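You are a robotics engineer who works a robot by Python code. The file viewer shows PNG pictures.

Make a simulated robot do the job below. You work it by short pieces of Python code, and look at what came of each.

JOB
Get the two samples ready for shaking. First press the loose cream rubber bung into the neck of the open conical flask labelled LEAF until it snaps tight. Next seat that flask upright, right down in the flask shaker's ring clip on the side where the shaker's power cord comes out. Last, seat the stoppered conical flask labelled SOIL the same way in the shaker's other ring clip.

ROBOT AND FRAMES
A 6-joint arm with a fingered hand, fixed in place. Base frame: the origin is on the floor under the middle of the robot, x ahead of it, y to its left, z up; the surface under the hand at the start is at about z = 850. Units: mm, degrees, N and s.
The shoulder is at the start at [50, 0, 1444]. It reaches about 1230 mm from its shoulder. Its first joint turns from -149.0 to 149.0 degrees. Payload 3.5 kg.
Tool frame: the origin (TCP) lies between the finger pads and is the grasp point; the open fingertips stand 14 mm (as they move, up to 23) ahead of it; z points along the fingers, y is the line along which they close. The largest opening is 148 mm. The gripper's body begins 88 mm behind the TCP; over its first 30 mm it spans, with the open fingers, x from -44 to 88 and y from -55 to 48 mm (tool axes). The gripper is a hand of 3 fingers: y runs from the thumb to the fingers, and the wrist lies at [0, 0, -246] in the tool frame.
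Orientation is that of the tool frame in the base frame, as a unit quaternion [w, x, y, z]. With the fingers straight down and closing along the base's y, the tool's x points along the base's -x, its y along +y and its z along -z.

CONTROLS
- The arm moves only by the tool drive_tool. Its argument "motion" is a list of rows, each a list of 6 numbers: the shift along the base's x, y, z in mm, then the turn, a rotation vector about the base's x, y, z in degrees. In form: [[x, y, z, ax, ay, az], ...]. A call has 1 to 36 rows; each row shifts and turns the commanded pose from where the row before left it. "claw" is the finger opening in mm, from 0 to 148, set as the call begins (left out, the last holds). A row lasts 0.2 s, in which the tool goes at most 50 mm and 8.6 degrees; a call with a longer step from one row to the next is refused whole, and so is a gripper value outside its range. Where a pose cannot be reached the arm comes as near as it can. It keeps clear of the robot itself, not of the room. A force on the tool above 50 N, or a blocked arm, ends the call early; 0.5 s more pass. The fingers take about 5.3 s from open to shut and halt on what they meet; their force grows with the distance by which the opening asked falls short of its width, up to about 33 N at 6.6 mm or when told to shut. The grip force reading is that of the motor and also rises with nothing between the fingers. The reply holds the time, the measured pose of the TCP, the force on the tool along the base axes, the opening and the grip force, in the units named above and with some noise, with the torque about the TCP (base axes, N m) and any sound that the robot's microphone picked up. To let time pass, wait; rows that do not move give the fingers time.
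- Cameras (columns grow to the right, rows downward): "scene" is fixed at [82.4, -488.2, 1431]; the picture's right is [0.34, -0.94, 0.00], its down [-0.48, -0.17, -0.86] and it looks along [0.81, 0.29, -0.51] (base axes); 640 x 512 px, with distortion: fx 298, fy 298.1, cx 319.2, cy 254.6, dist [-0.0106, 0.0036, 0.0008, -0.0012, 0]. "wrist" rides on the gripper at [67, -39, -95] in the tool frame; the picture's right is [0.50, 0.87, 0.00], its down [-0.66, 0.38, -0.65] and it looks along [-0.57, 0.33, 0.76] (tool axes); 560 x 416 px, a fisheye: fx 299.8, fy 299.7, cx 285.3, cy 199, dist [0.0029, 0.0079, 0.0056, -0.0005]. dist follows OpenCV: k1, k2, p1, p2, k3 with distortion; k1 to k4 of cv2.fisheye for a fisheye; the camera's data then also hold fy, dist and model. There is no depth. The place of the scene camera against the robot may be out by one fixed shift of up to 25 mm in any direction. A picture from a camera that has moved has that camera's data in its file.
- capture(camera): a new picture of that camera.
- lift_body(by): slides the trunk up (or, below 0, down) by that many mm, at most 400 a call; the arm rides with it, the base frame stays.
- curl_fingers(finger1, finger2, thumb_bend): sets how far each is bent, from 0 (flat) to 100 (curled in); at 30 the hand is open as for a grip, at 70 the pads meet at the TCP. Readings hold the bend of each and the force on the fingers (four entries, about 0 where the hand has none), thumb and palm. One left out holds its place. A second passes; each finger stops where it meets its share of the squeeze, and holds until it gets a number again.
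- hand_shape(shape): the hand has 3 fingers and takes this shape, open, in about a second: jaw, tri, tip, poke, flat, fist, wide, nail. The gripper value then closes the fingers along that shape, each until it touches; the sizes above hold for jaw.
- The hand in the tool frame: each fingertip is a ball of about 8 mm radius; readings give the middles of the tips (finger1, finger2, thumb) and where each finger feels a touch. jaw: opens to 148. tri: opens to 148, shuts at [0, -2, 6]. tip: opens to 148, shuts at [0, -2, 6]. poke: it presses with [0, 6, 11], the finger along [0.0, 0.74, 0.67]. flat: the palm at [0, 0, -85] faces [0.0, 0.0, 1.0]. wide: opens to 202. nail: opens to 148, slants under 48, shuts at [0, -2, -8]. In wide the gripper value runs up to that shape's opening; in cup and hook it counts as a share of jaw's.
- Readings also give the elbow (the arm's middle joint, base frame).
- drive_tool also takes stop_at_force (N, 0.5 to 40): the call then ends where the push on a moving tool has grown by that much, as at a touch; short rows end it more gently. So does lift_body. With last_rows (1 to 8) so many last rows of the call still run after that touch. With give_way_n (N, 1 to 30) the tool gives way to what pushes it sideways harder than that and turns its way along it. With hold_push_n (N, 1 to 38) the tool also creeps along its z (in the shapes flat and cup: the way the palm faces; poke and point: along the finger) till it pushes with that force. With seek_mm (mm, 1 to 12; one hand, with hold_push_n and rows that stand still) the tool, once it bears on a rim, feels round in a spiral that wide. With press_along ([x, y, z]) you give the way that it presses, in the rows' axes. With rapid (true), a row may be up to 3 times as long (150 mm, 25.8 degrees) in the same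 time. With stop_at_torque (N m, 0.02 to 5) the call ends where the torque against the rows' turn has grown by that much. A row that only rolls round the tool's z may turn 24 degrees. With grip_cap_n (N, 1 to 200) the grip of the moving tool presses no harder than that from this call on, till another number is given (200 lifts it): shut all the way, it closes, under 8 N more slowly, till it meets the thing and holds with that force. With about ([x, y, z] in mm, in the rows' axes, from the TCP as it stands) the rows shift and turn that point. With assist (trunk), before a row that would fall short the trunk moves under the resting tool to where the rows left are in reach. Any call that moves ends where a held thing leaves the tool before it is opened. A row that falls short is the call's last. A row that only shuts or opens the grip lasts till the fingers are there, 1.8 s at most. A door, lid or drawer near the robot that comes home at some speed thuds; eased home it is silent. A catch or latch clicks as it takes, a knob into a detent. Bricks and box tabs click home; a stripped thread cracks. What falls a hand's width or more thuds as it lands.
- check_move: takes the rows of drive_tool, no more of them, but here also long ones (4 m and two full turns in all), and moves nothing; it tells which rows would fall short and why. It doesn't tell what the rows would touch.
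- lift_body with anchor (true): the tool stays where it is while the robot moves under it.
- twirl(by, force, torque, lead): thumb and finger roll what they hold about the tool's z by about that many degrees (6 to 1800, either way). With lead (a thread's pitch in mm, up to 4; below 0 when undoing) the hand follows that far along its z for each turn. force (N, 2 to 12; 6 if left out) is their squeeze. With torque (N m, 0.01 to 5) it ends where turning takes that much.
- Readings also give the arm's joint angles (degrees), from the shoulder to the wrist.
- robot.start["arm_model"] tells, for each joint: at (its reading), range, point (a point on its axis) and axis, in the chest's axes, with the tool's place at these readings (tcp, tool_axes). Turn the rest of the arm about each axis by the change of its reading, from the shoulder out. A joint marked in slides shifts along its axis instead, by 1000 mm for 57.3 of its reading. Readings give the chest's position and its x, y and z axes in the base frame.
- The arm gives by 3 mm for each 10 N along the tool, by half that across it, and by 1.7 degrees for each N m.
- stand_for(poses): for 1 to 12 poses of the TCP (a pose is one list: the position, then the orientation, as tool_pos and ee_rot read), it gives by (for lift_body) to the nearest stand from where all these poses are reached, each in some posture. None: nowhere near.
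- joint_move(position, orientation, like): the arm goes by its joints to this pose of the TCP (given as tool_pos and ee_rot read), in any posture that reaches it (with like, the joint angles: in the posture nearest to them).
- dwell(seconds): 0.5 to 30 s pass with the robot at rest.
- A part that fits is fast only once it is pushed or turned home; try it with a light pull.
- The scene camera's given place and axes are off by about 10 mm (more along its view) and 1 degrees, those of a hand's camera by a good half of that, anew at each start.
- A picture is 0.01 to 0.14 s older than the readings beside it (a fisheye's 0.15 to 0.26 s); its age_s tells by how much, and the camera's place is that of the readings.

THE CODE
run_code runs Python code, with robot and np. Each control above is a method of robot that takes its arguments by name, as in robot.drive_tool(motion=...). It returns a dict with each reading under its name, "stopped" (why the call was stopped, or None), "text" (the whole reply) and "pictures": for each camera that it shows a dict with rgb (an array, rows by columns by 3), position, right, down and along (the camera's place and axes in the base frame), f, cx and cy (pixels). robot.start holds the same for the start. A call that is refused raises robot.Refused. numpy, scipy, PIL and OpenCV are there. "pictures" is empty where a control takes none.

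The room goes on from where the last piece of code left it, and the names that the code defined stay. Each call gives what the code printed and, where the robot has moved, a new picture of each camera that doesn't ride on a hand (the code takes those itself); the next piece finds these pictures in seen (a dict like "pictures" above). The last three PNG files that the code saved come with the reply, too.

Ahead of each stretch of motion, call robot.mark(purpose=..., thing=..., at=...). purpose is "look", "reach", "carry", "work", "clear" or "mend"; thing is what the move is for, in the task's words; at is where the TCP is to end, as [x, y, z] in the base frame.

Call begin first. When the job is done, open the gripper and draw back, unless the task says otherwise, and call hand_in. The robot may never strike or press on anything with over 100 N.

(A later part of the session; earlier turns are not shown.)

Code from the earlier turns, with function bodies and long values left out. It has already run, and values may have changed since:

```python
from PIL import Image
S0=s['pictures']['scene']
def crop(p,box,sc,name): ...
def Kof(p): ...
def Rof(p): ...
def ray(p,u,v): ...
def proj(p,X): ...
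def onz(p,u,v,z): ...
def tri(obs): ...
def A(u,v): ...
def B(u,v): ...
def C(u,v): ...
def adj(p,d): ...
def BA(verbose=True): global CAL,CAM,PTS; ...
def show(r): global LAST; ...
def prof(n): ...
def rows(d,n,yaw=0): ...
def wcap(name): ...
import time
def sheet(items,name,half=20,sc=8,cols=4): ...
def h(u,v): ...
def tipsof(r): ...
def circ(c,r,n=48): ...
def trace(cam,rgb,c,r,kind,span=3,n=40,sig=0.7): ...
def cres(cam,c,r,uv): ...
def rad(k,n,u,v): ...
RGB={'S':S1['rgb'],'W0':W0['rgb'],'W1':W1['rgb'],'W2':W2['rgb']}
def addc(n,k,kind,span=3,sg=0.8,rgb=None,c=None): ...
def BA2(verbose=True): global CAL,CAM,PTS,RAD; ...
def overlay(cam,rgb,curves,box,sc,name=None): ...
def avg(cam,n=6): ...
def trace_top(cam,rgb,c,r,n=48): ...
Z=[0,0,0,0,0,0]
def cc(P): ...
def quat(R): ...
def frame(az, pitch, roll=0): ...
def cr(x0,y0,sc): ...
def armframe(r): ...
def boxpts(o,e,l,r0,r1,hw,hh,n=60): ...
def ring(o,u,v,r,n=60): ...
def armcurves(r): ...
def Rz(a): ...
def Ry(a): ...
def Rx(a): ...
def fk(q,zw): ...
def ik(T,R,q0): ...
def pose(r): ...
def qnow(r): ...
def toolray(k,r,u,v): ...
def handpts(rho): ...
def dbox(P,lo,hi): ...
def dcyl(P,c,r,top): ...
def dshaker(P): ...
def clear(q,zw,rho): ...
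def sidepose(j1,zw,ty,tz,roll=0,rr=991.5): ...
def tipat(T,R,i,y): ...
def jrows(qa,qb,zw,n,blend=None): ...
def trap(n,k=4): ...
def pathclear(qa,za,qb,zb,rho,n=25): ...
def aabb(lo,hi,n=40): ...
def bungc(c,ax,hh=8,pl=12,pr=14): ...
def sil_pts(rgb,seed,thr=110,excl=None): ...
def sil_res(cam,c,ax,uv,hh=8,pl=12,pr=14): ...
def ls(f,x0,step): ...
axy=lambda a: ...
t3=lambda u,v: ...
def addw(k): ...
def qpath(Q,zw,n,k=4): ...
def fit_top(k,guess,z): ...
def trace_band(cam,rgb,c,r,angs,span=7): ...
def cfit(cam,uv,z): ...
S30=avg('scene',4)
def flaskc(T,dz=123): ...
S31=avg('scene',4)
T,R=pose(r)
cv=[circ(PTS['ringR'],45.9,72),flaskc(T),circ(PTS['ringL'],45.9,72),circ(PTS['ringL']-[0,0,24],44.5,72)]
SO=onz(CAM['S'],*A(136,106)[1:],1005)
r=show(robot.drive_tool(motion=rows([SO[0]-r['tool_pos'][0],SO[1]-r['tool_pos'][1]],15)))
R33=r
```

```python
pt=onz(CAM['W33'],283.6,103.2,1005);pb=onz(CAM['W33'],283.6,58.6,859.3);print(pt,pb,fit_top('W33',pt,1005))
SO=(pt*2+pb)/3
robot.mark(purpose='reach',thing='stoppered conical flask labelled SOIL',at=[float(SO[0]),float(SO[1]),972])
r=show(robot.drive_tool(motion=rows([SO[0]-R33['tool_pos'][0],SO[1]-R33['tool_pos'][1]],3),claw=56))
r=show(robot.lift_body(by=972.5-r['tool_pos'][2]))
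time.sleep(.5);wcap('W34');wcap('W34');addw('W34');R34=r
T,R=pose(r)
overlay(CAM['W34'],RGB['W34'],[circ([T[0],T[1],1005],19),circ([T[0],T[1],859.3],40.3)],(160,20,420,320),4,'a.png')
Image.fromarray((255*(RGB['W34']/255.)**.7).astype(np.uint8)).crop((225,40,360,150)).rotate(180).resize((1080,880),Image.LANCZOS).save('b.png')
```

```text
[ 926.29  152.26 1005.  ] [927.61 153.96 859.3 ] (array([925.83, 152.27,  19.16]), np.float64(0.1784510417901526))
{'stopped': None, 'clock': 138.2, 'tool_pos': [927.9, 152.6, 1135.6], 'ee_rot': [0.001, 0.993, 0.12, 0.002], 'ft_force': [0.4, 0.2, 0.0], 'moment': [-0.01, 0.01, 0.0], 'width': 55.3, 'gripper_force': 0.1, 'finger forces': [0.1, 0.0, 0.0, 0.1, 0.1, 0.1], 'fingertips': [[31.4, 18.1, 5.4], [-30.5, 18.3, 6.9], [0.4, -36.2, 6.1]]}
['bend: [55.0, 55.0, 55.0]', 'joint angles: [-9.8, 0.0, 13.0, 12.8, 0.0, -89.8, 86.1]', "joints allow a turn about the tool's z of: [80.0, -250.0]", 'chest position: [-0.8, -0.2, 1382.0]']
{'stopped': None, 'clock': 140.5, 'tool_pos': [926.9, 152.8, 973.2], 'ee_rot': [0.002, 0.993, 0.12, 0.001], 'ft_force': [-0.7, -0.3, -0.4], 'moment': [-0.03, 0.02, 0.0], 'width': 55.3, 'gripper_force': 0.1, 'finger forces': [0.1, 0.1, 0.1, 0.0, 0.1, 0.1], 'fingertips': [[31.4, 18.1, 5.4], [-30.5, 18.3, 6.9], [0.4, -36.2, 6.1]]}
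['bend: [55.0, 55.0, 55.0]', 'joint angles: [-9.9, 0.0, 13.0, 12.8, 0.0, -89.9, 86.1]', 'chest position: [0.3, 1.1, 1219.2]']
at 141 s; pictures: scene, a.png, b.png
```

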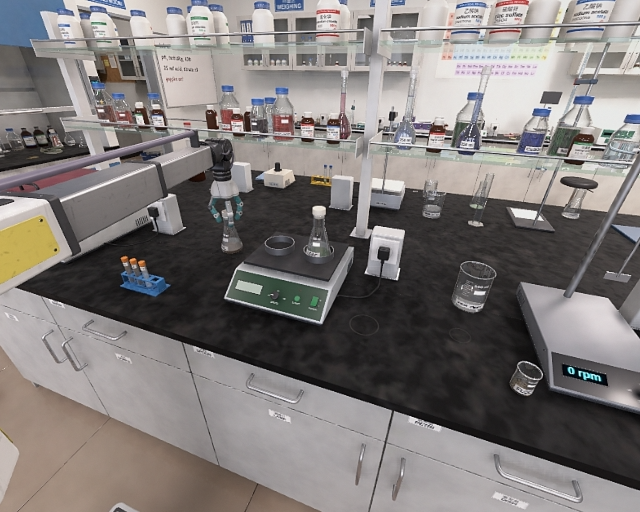

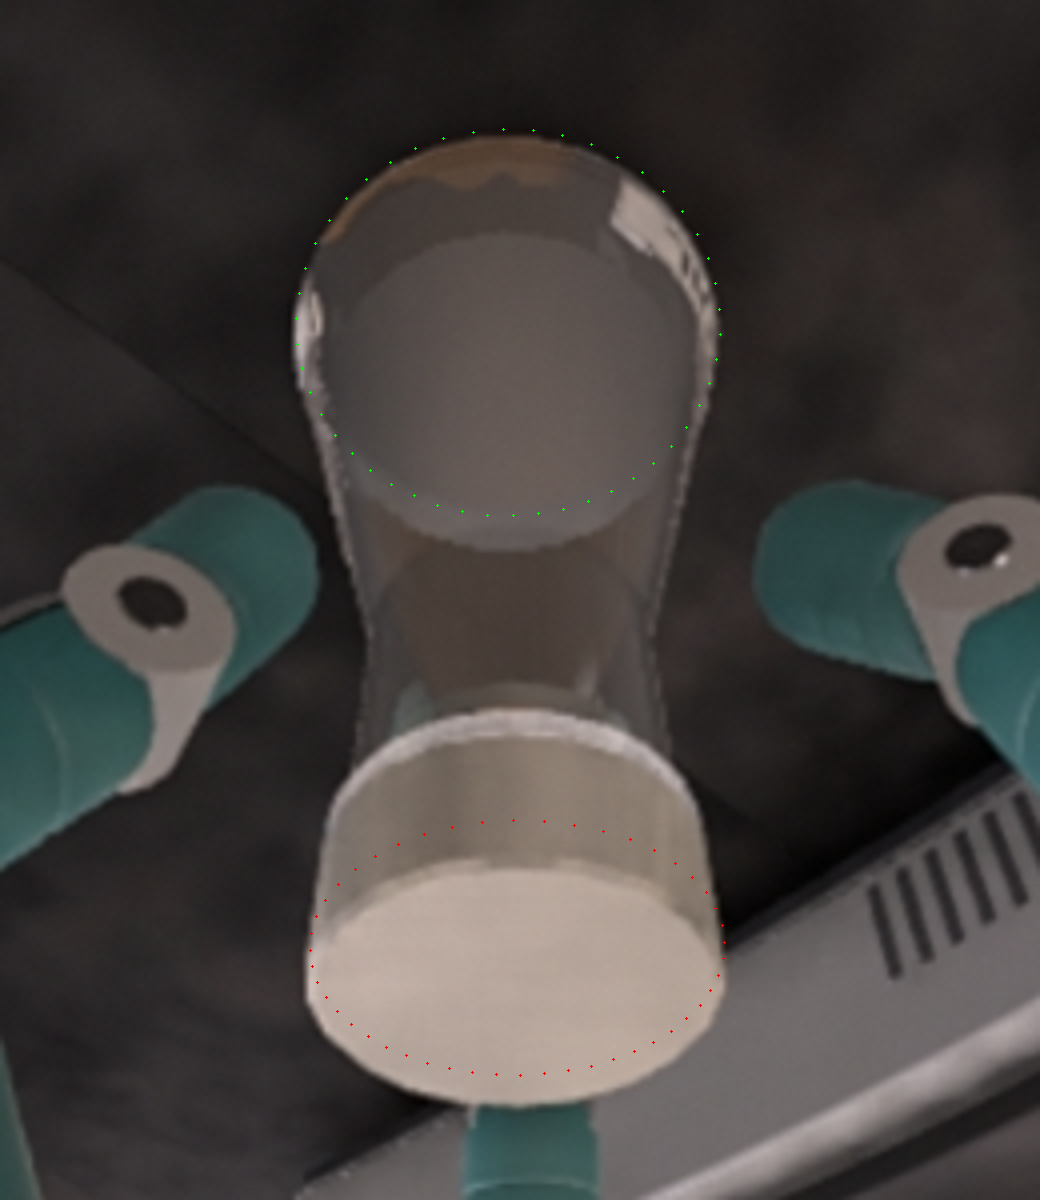

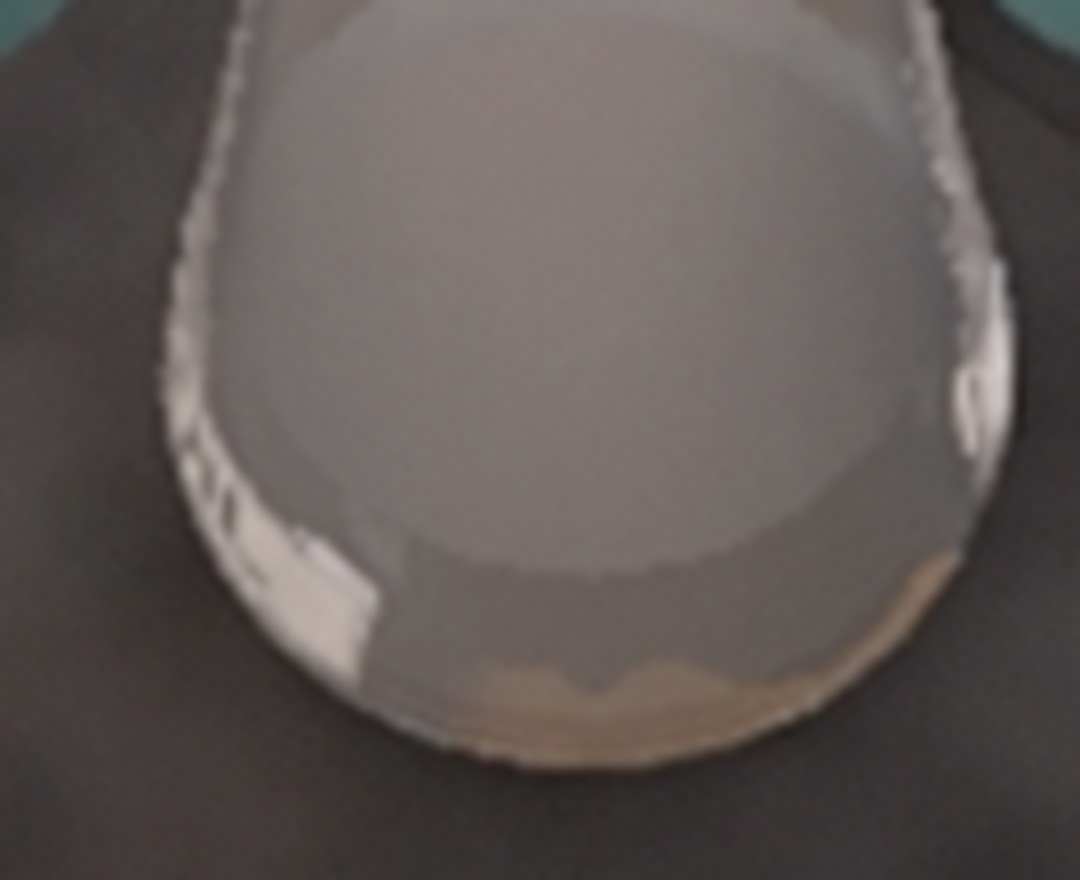

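```python
r=show(robot.drive_tool(motion=[Z]*11,claw=0,grip_cap_n=7));R35=r
ff=r['finger forces'];assert min(ff[0],ff[1],ff[4])>3 and 27<r['width']<34
robot.mark(purpose='carry',thing='stoppered conical flask labelled SOIL',at=[844,-94.5,1069])
r=show(robot.lift_body(by=156))
assert r['stopped'] is None and r['width']>26
r=show(robot.drive_tool(motion=rows([844-r['tool_pos'][0],-93.8-r['tool_pos'][1]],16)))
time.sleep(.5);wcap('W36');wcap('W36');addw('W36');R36=r;S36=avg('scene',4)
T,R=pose(r)
cv=[circ(PTS['ringL'],45.9,72),flaskc(T,124),circ(PTS['ringR'],45.9,72)]
overlay(CAM['W36'],RGB['W36'],cv,(160,0,520,260),4,'a.png')
overlay(CAM['S'],S36,cv,(245,160,355,270),9,'b.png');
```

```text
{'stopped': None, 'clock': 144.1, 'tool_pos': [927.1, 152.7, 973.1], 'ee_rot': [0.001, 0.993, 0.12, 0.001], 'ft_force': [0.5, 0.2, 0.0], 'moment': [0.03, 0.0, 0.01], 'width': 29.7, 'gripper_force': 5.2, 'finger forces': [3.7, 4.5, 0.0, 0.0, 5.4, 0.0], 'fingertips': [[17.9, 9.5, 5.8], [-20.8, 11.6, 6.7], [0.0, -23.9, 5.6]]}
['mean force: [0.11, 0.3, 0.06]', 'bend: [63.0, 61.0, 62.0]', 'touch: [[12.3, 6.7, 5.9], [-16.6, 8.5, 5.6], [-0.8, -18.7, 6.4]]', 'joint angles: [-9.9, 0.0, 13.0, 12.8, 0.0, -89.8, 86.1]', "joints allow a turn about the tool's z of: [80.0, -250.0]", 'chest position: [0.5, 1.1, 1219.3]']
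{'stopped': None, 'clock': 146.5, 'tool_pos': [927.8, 152.7, 1130.1], 'ee_rot': [0.002, 0.993, 0.12, 0.001], 'ft_force': [0.5, 0.6, -2.8], 'moment': [0.01, -0.01, 0.04], 'width': 30.2, 'gripper_force': 7.1, 'finger forces': [5.0, 5.7, 0.0, 0.0, 6.8, 0.1], 'fingertips': [[17.9, 9.5, 5.8], [-20.8, 11.6, 6.7], [0.2, -22.3, 6.4]]}
['bend: [63.0, 61.0, 62.0]', 'touch: [[12.3, 7.3, 5.9], [-17.7, 8.1, 6.2], [-0.9, -18.1, 6.2]]', 'joint angles: [-9.9, 0.0, 13.0, 12.8, 0.0, -89.8, 86.1]', 'chest position: [0.4, -0.6, 1376.4]']
{'stopped': None, 'clock': 150.2, 'tool_pos': [843.5, -94.0, 1130.2], 'ee_rot': [0.001, 0.993, 0.12, 0.001], 'ft_force': [0.4, -0.7, -2.2], 'moment': [-0.01, 0.01, -0.03], 'width': 29.7, 'gripper_force': 7.2, 'finger forces': [4.3, 5.9, 0.0, 0.0, 7.6, 0.0], 'fingertips': [[17.9, 9.5, 5.8], [-21.1, 10.8, 6.1], [0.2, -22.3, 6.4]]}
['bend: [63.0, 61.0, 61.0]', 'touch: [[12.6, 8.0, 6.4], [-17.0, 7.8, 6.5], [-0.4, -18.3, 5.9]]', 'joint angles: [6.8, 0.0, 10.4, 10.2, 0.0, -89.8, 69.4]', "joints allow a turn about the tool's z of: [100.0, -240.0]", 'chest position: [-0.9, -0.2, 1376.6]']
at 150 s; pictures: scene, a.png, b.png
```

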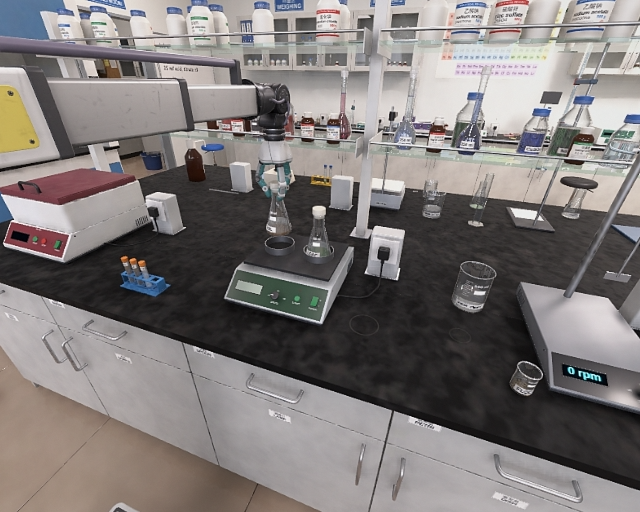

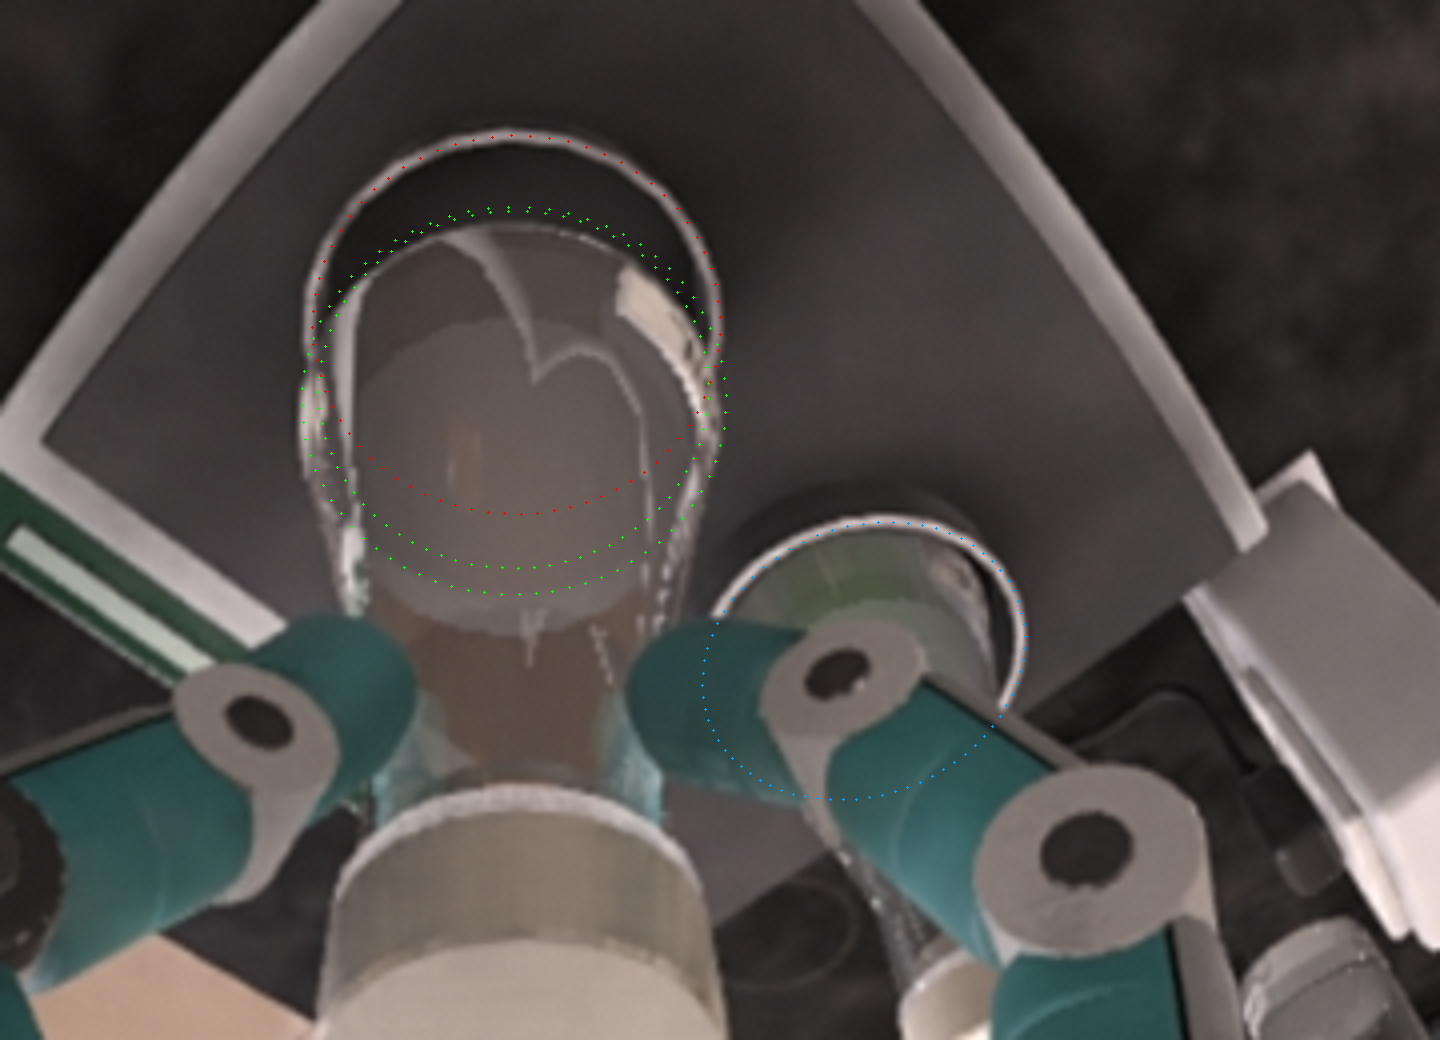

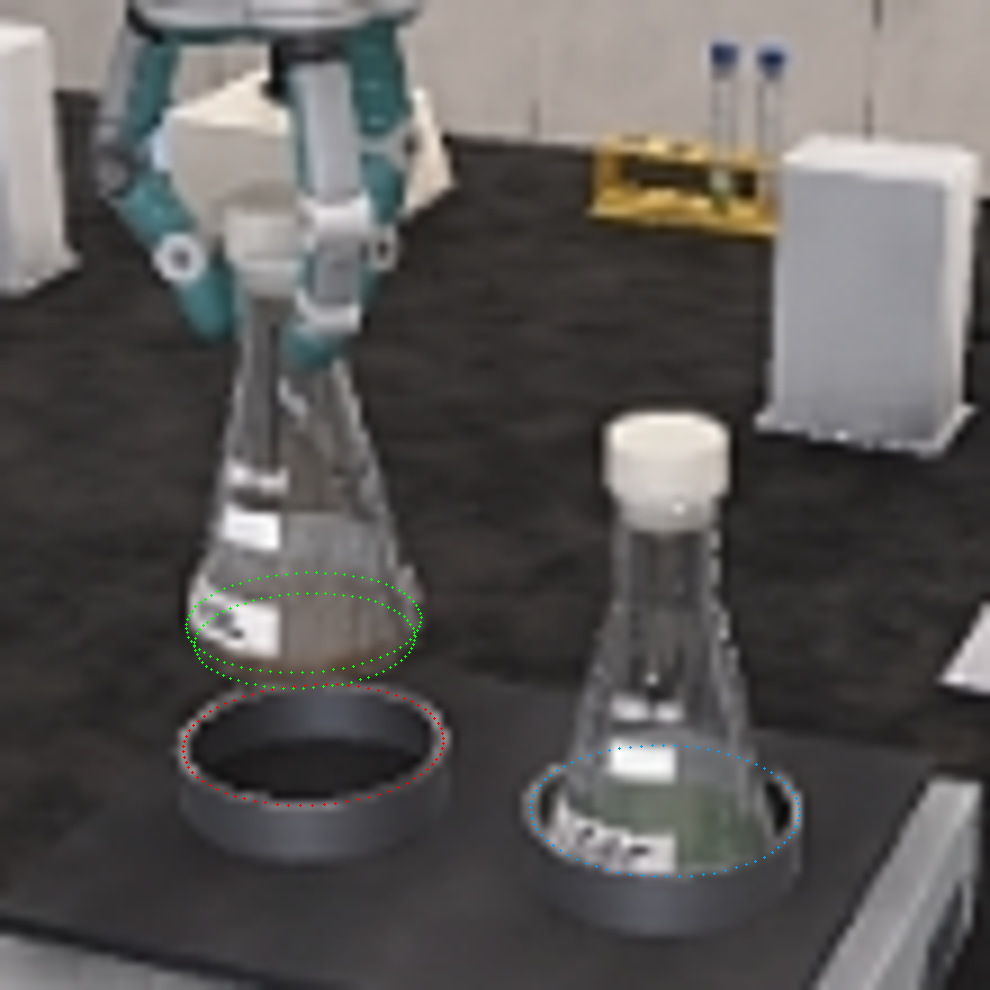

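```python
r=show(robot.drive_tool(motion=rows([2.5,0.3],2)))
r=show(robot.lift_body(by=1062-r['tool_pos'][2],stop_at_force=5))
time.sleep(.5);wcap('W37');wcap('W37');addw('W37');R37=r;S37=avg('scene',4)
crop(RGB['W37'],(160,0,520,260),3,'a.png');crop(S37,(245,160,355,270),8,'b.png')
```

```text
{'stopped': None, 'clock': 151.1, 'tool_pos': [846.3, -94.0, 1130.4], 'ee_rot': [0.001, 0.993, 0.12, 0.001], 'ft_force': [-0.3, 0.3, -2.3], 'moment': [-0.02, -0.05, -0.04], 'width': 30.1, 'gripper_force': 6.4, 'finger forces': [4.3, 5.9, 0.1, 0.1, 7.6, 0.0], 'fingertips': [[17.9, 9.5, 5.8], [-21.1, 10.8, 6.1], [0.2, -22.3, 6.4]]}
['bend: [63.0, 61.0, 61.0]', 'touch: [[13.5, 7.2, 5.4], [-17.6, 8.4, 6.7], [-0.9, -18.4, 6.9]]', 'joint angles: [6.7, 0.0, 10.4, 10.3, 0.0, -89.8, 69.5]', "joints allow a turn about the tool's z of: [100.0, -240.0]", 'chest position: [-0.9, -0.2, 1376.6]']
{'stopped': 'the force on the tool changed by as much as was asked; the commanded pose is now the measured one', 'clock': 155.4, 'tool_pos': [846.1, -94.5, 1069.1], 'ee_rot': [0.001, 0.993, 0.12, 0.001], 'ft_force': [0.1, 0.7, -2.3], 'moment': [0.02, -0.03, 0.02], 'width': 30.8, 'gripper_force': 7.2, 'finger forces': [4.4, 6.4, 0.0, 0.0, 7.7, 0.0], 'fingertips': [[17.9, 9.5, 5.8], [-21.1, 10.8, 6.1], [0.2, -22.3, 6.4]]}
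['bend: [63.0, 61.0, 61.0]', 'touch: [[12.5, 7.2, 5.0], [-17.4, 7.9, 5.8], [-0.6, -18.0, 6.3]]', 'joint angles: [6.8, 0.0, 10.4, 10.3, 0.0, -89.9, 69.4]', 'chest position: [0.6, 0.8, 1314.1]', 'stopped: the force on the tool changed by as much as was asked; the commanded pose is now the measured one']
at 155 s; pictures: scene, a.png, b.png
```

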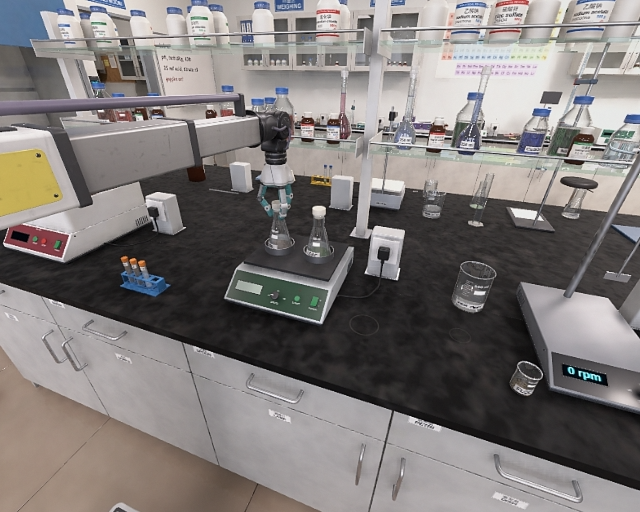

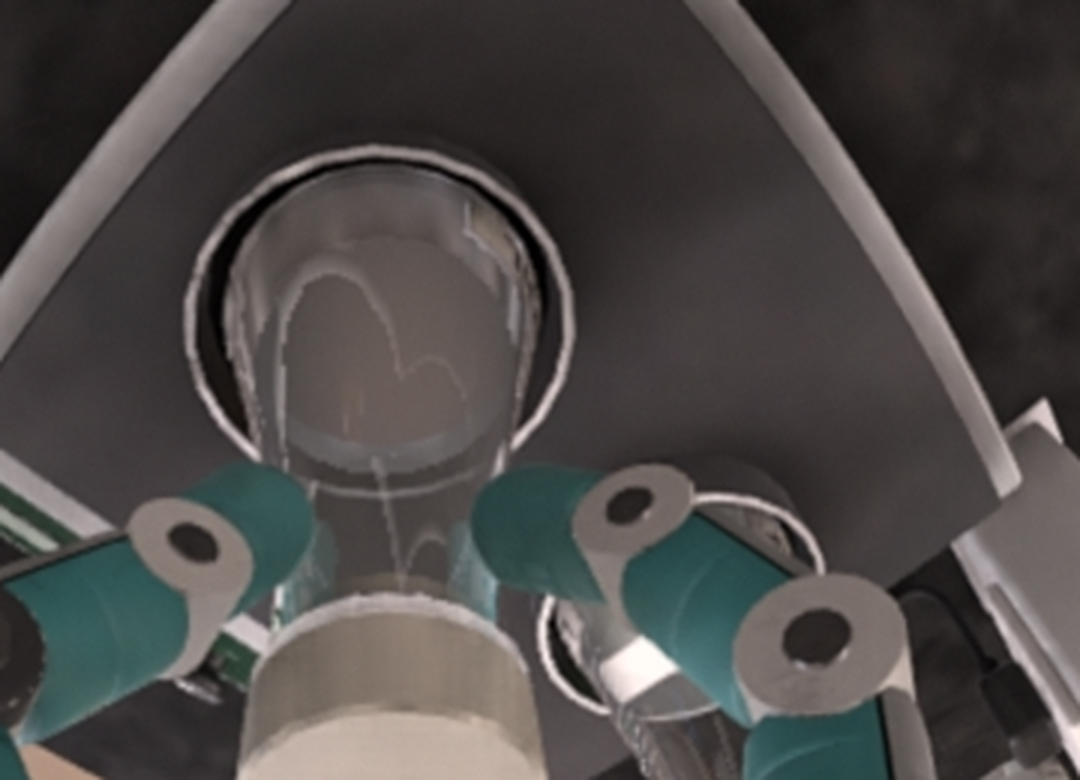

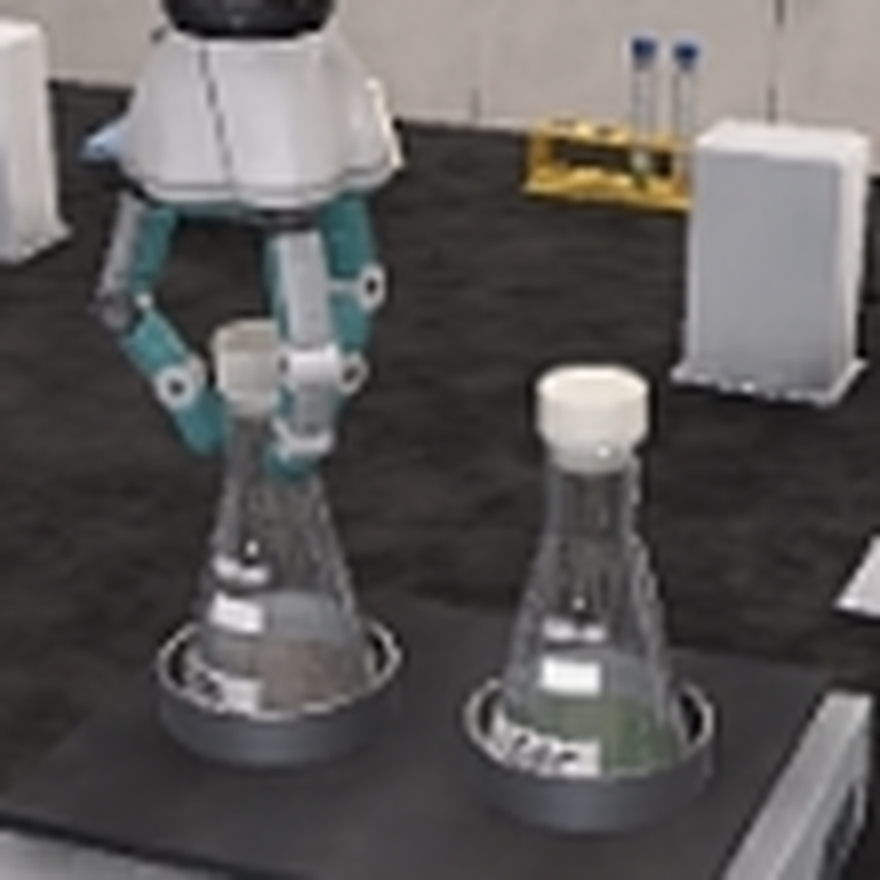

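```python
robot.mark(purpose='clear',thing='stoppered conical flask labelled SOIL',at=[846,-94.5,1199])
r=show(robot.drive_tool(motion=[Z],claw=70,grip_cap_n=8))
r=show(robot.lift_body(by=130))
time.sleep(.5);wcap('W38');wcap('W38');addw('W38');S38=avg('scene',5)
cv=[circ([*PTS['ringL'][:2],1101],19),circ([*PTS['ringR'][:2],1101],19)]
overlay(CAM['W38'],RGB['W38'],cv,(160,0,560,280),3,'a.png')
overlay(CAM['S'],S38,cv,(215,160,415,335),6,'b.png')
Image.fromarray(np.hstack([S0['rgb'],S38])).save('c.png')
print(fit_top('W38',PTS['ringL'],1101),PTS['ringL'],fit_top('W32',PTS['ringR'],1101),PTS['ringR'])
```

```text
{'stopped': None, 'clock': 157.0, 'tool_pos': [846.1, -94.5, 1069.3], 'ee_rot': [0.001, 0.993, 0.12, 0.001], 'ft_force': [0.4, 0.0, -0.3], 'moment': [0.0, 0.0, -0.03], 'width': 68.7, 'gripper_force': 0.0, 'finger forces': [0.0, 0.0, 0.1, 0.0, 0.1, 0.0], 'fingertips': [[37.6, 20.7, 6.2], [-37.4, 20.3, 5.8], [0.0, -43.1, 6.7]]}
['mean force: [0.19, -0.17, -0.28]', 'bend: [51.0, 51.0, 51.0]', 'joint angles: [6.8, 0.0, 10.4, 10.3, 0.0, -89.9, 69.5]', "joints allow a turn about the tool's z of: [100.0, -240.0]", 'chest position: [0.4, 0.8, 1314.2]']
{'stopped': None, 'clock': 159.1, 'tool_pos': [846.5, -93.4, 1200.3], 'ee_rot': [0.001, 0.993, 0.12, 0.001], 'ft_force': [0.1, -0.4, 0.2], 'moment': [-0.03, 0.02, -0.02], 'width': 68.8, 'gripper_force': 0.0, 'finger forces': [0.0, 0.0, 0.0, 0.0, 0.0, 0.1], 'fingertips': [[37.6, 20.7, 6.2], [-37.4, 20.3, 5.8], [0.0, -43.1, 6.7]]}
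['bend: [51.0, 51.0, 51.0]', 'joint angles: [6.8, 0.0, 10.4, 10.3, 0.0, -89.8, 69.5]', 'chest position: [0.6, 0.7, 1445.0]']
(array([844.75, -96.07,  18.79]), np.float64(0.21560645535217127)) [844.18 -94.83 968.4 ] (array([ 844.59, -227.18,   17.09]), np.float64(0.24234273851379307)) [ 843.74 -227.36  968.46]
at 159 s; pictures: scene, a.png, b.png, c.png
```

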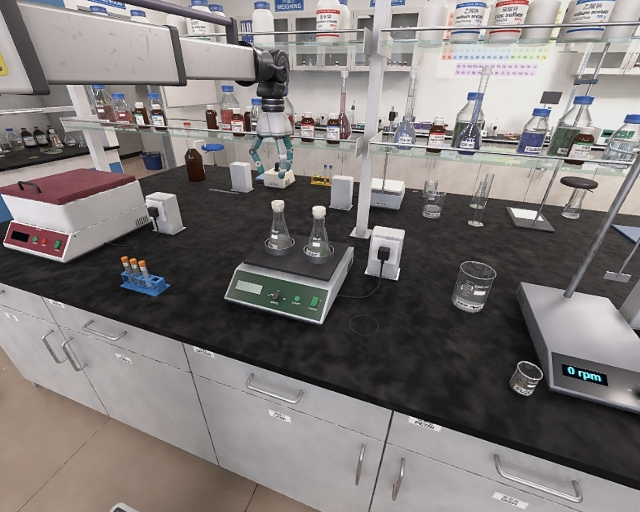

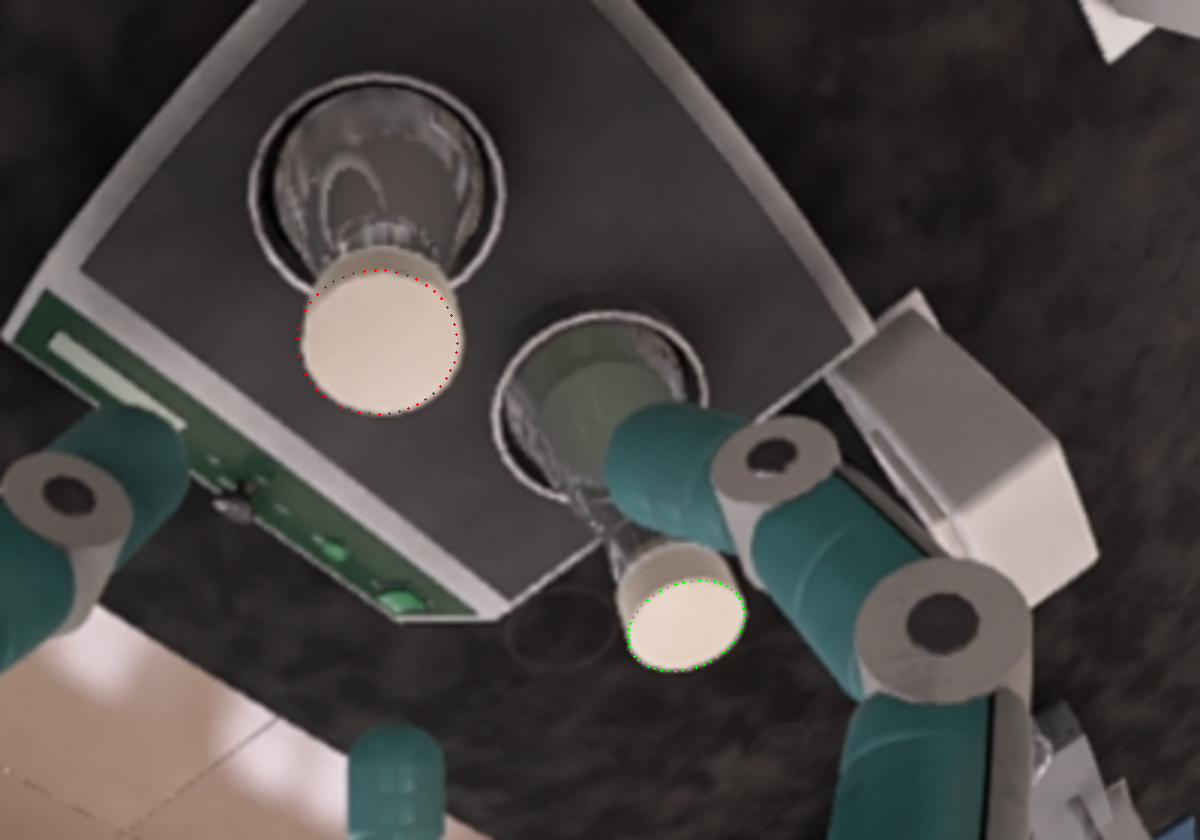

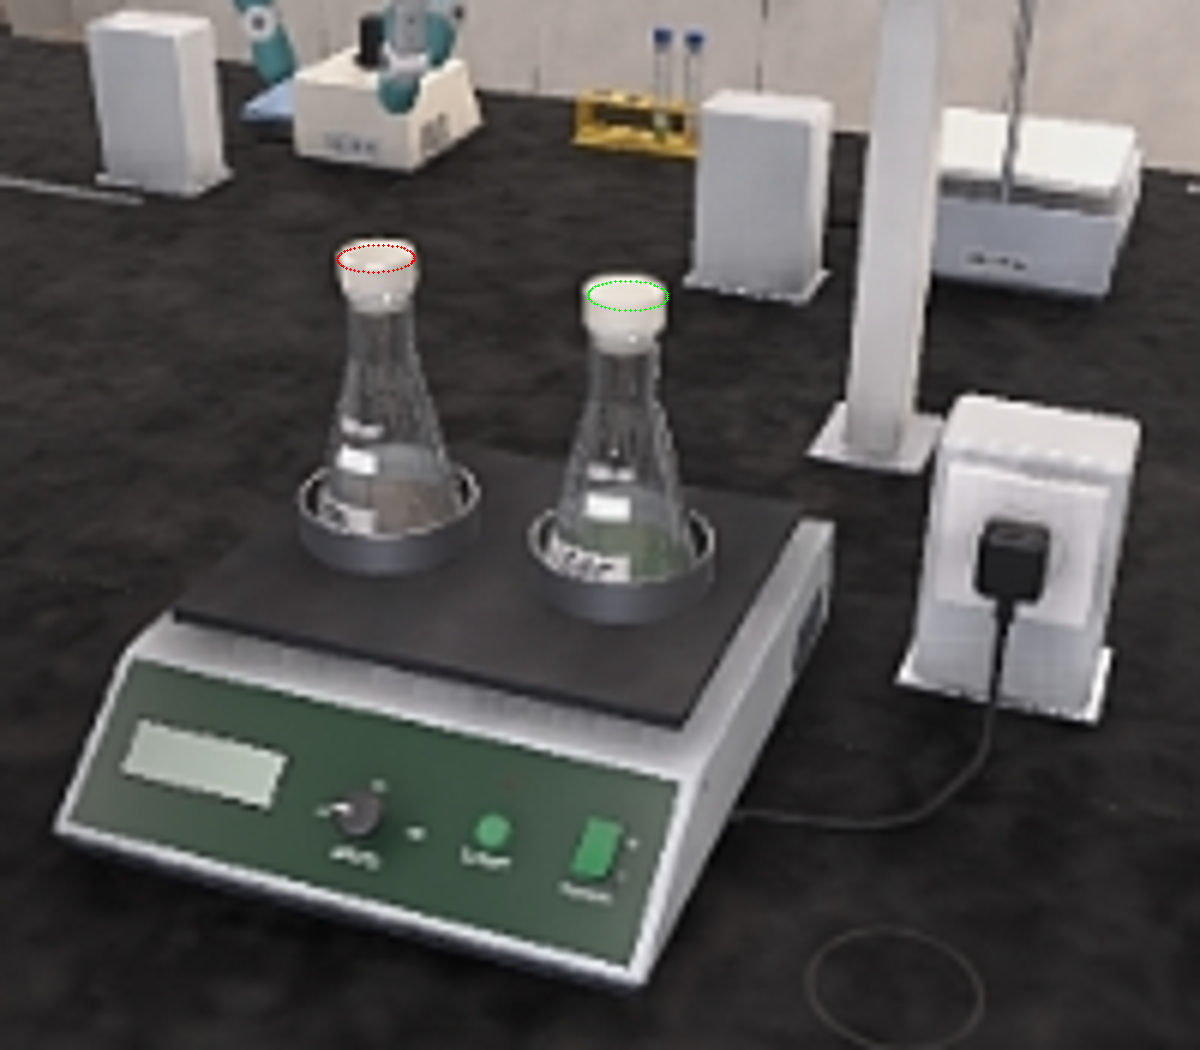

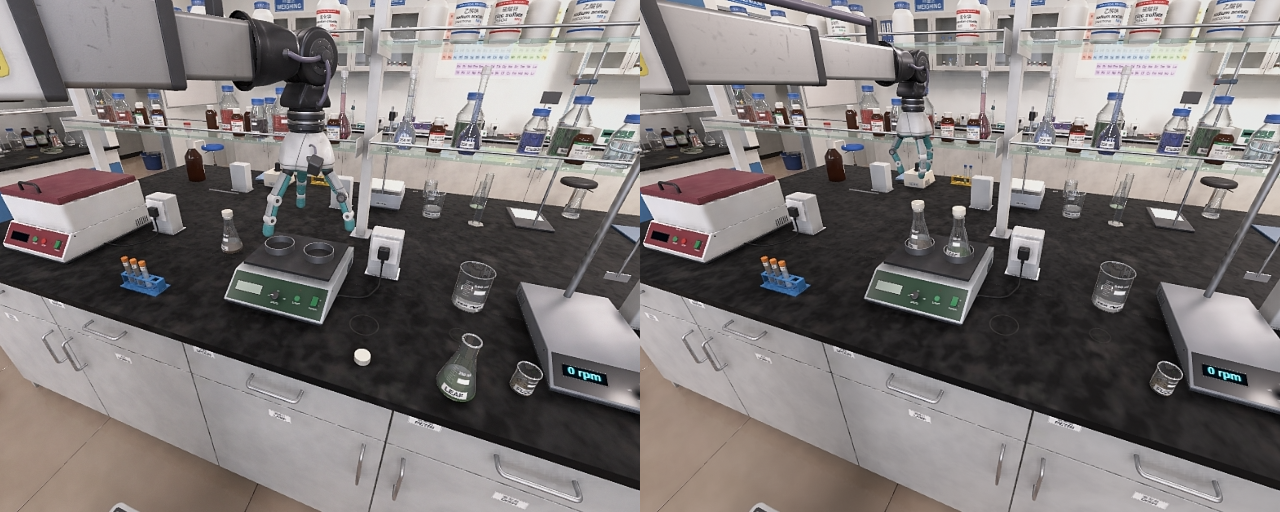

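Request:
hand_in()

```text
Handed in.
```

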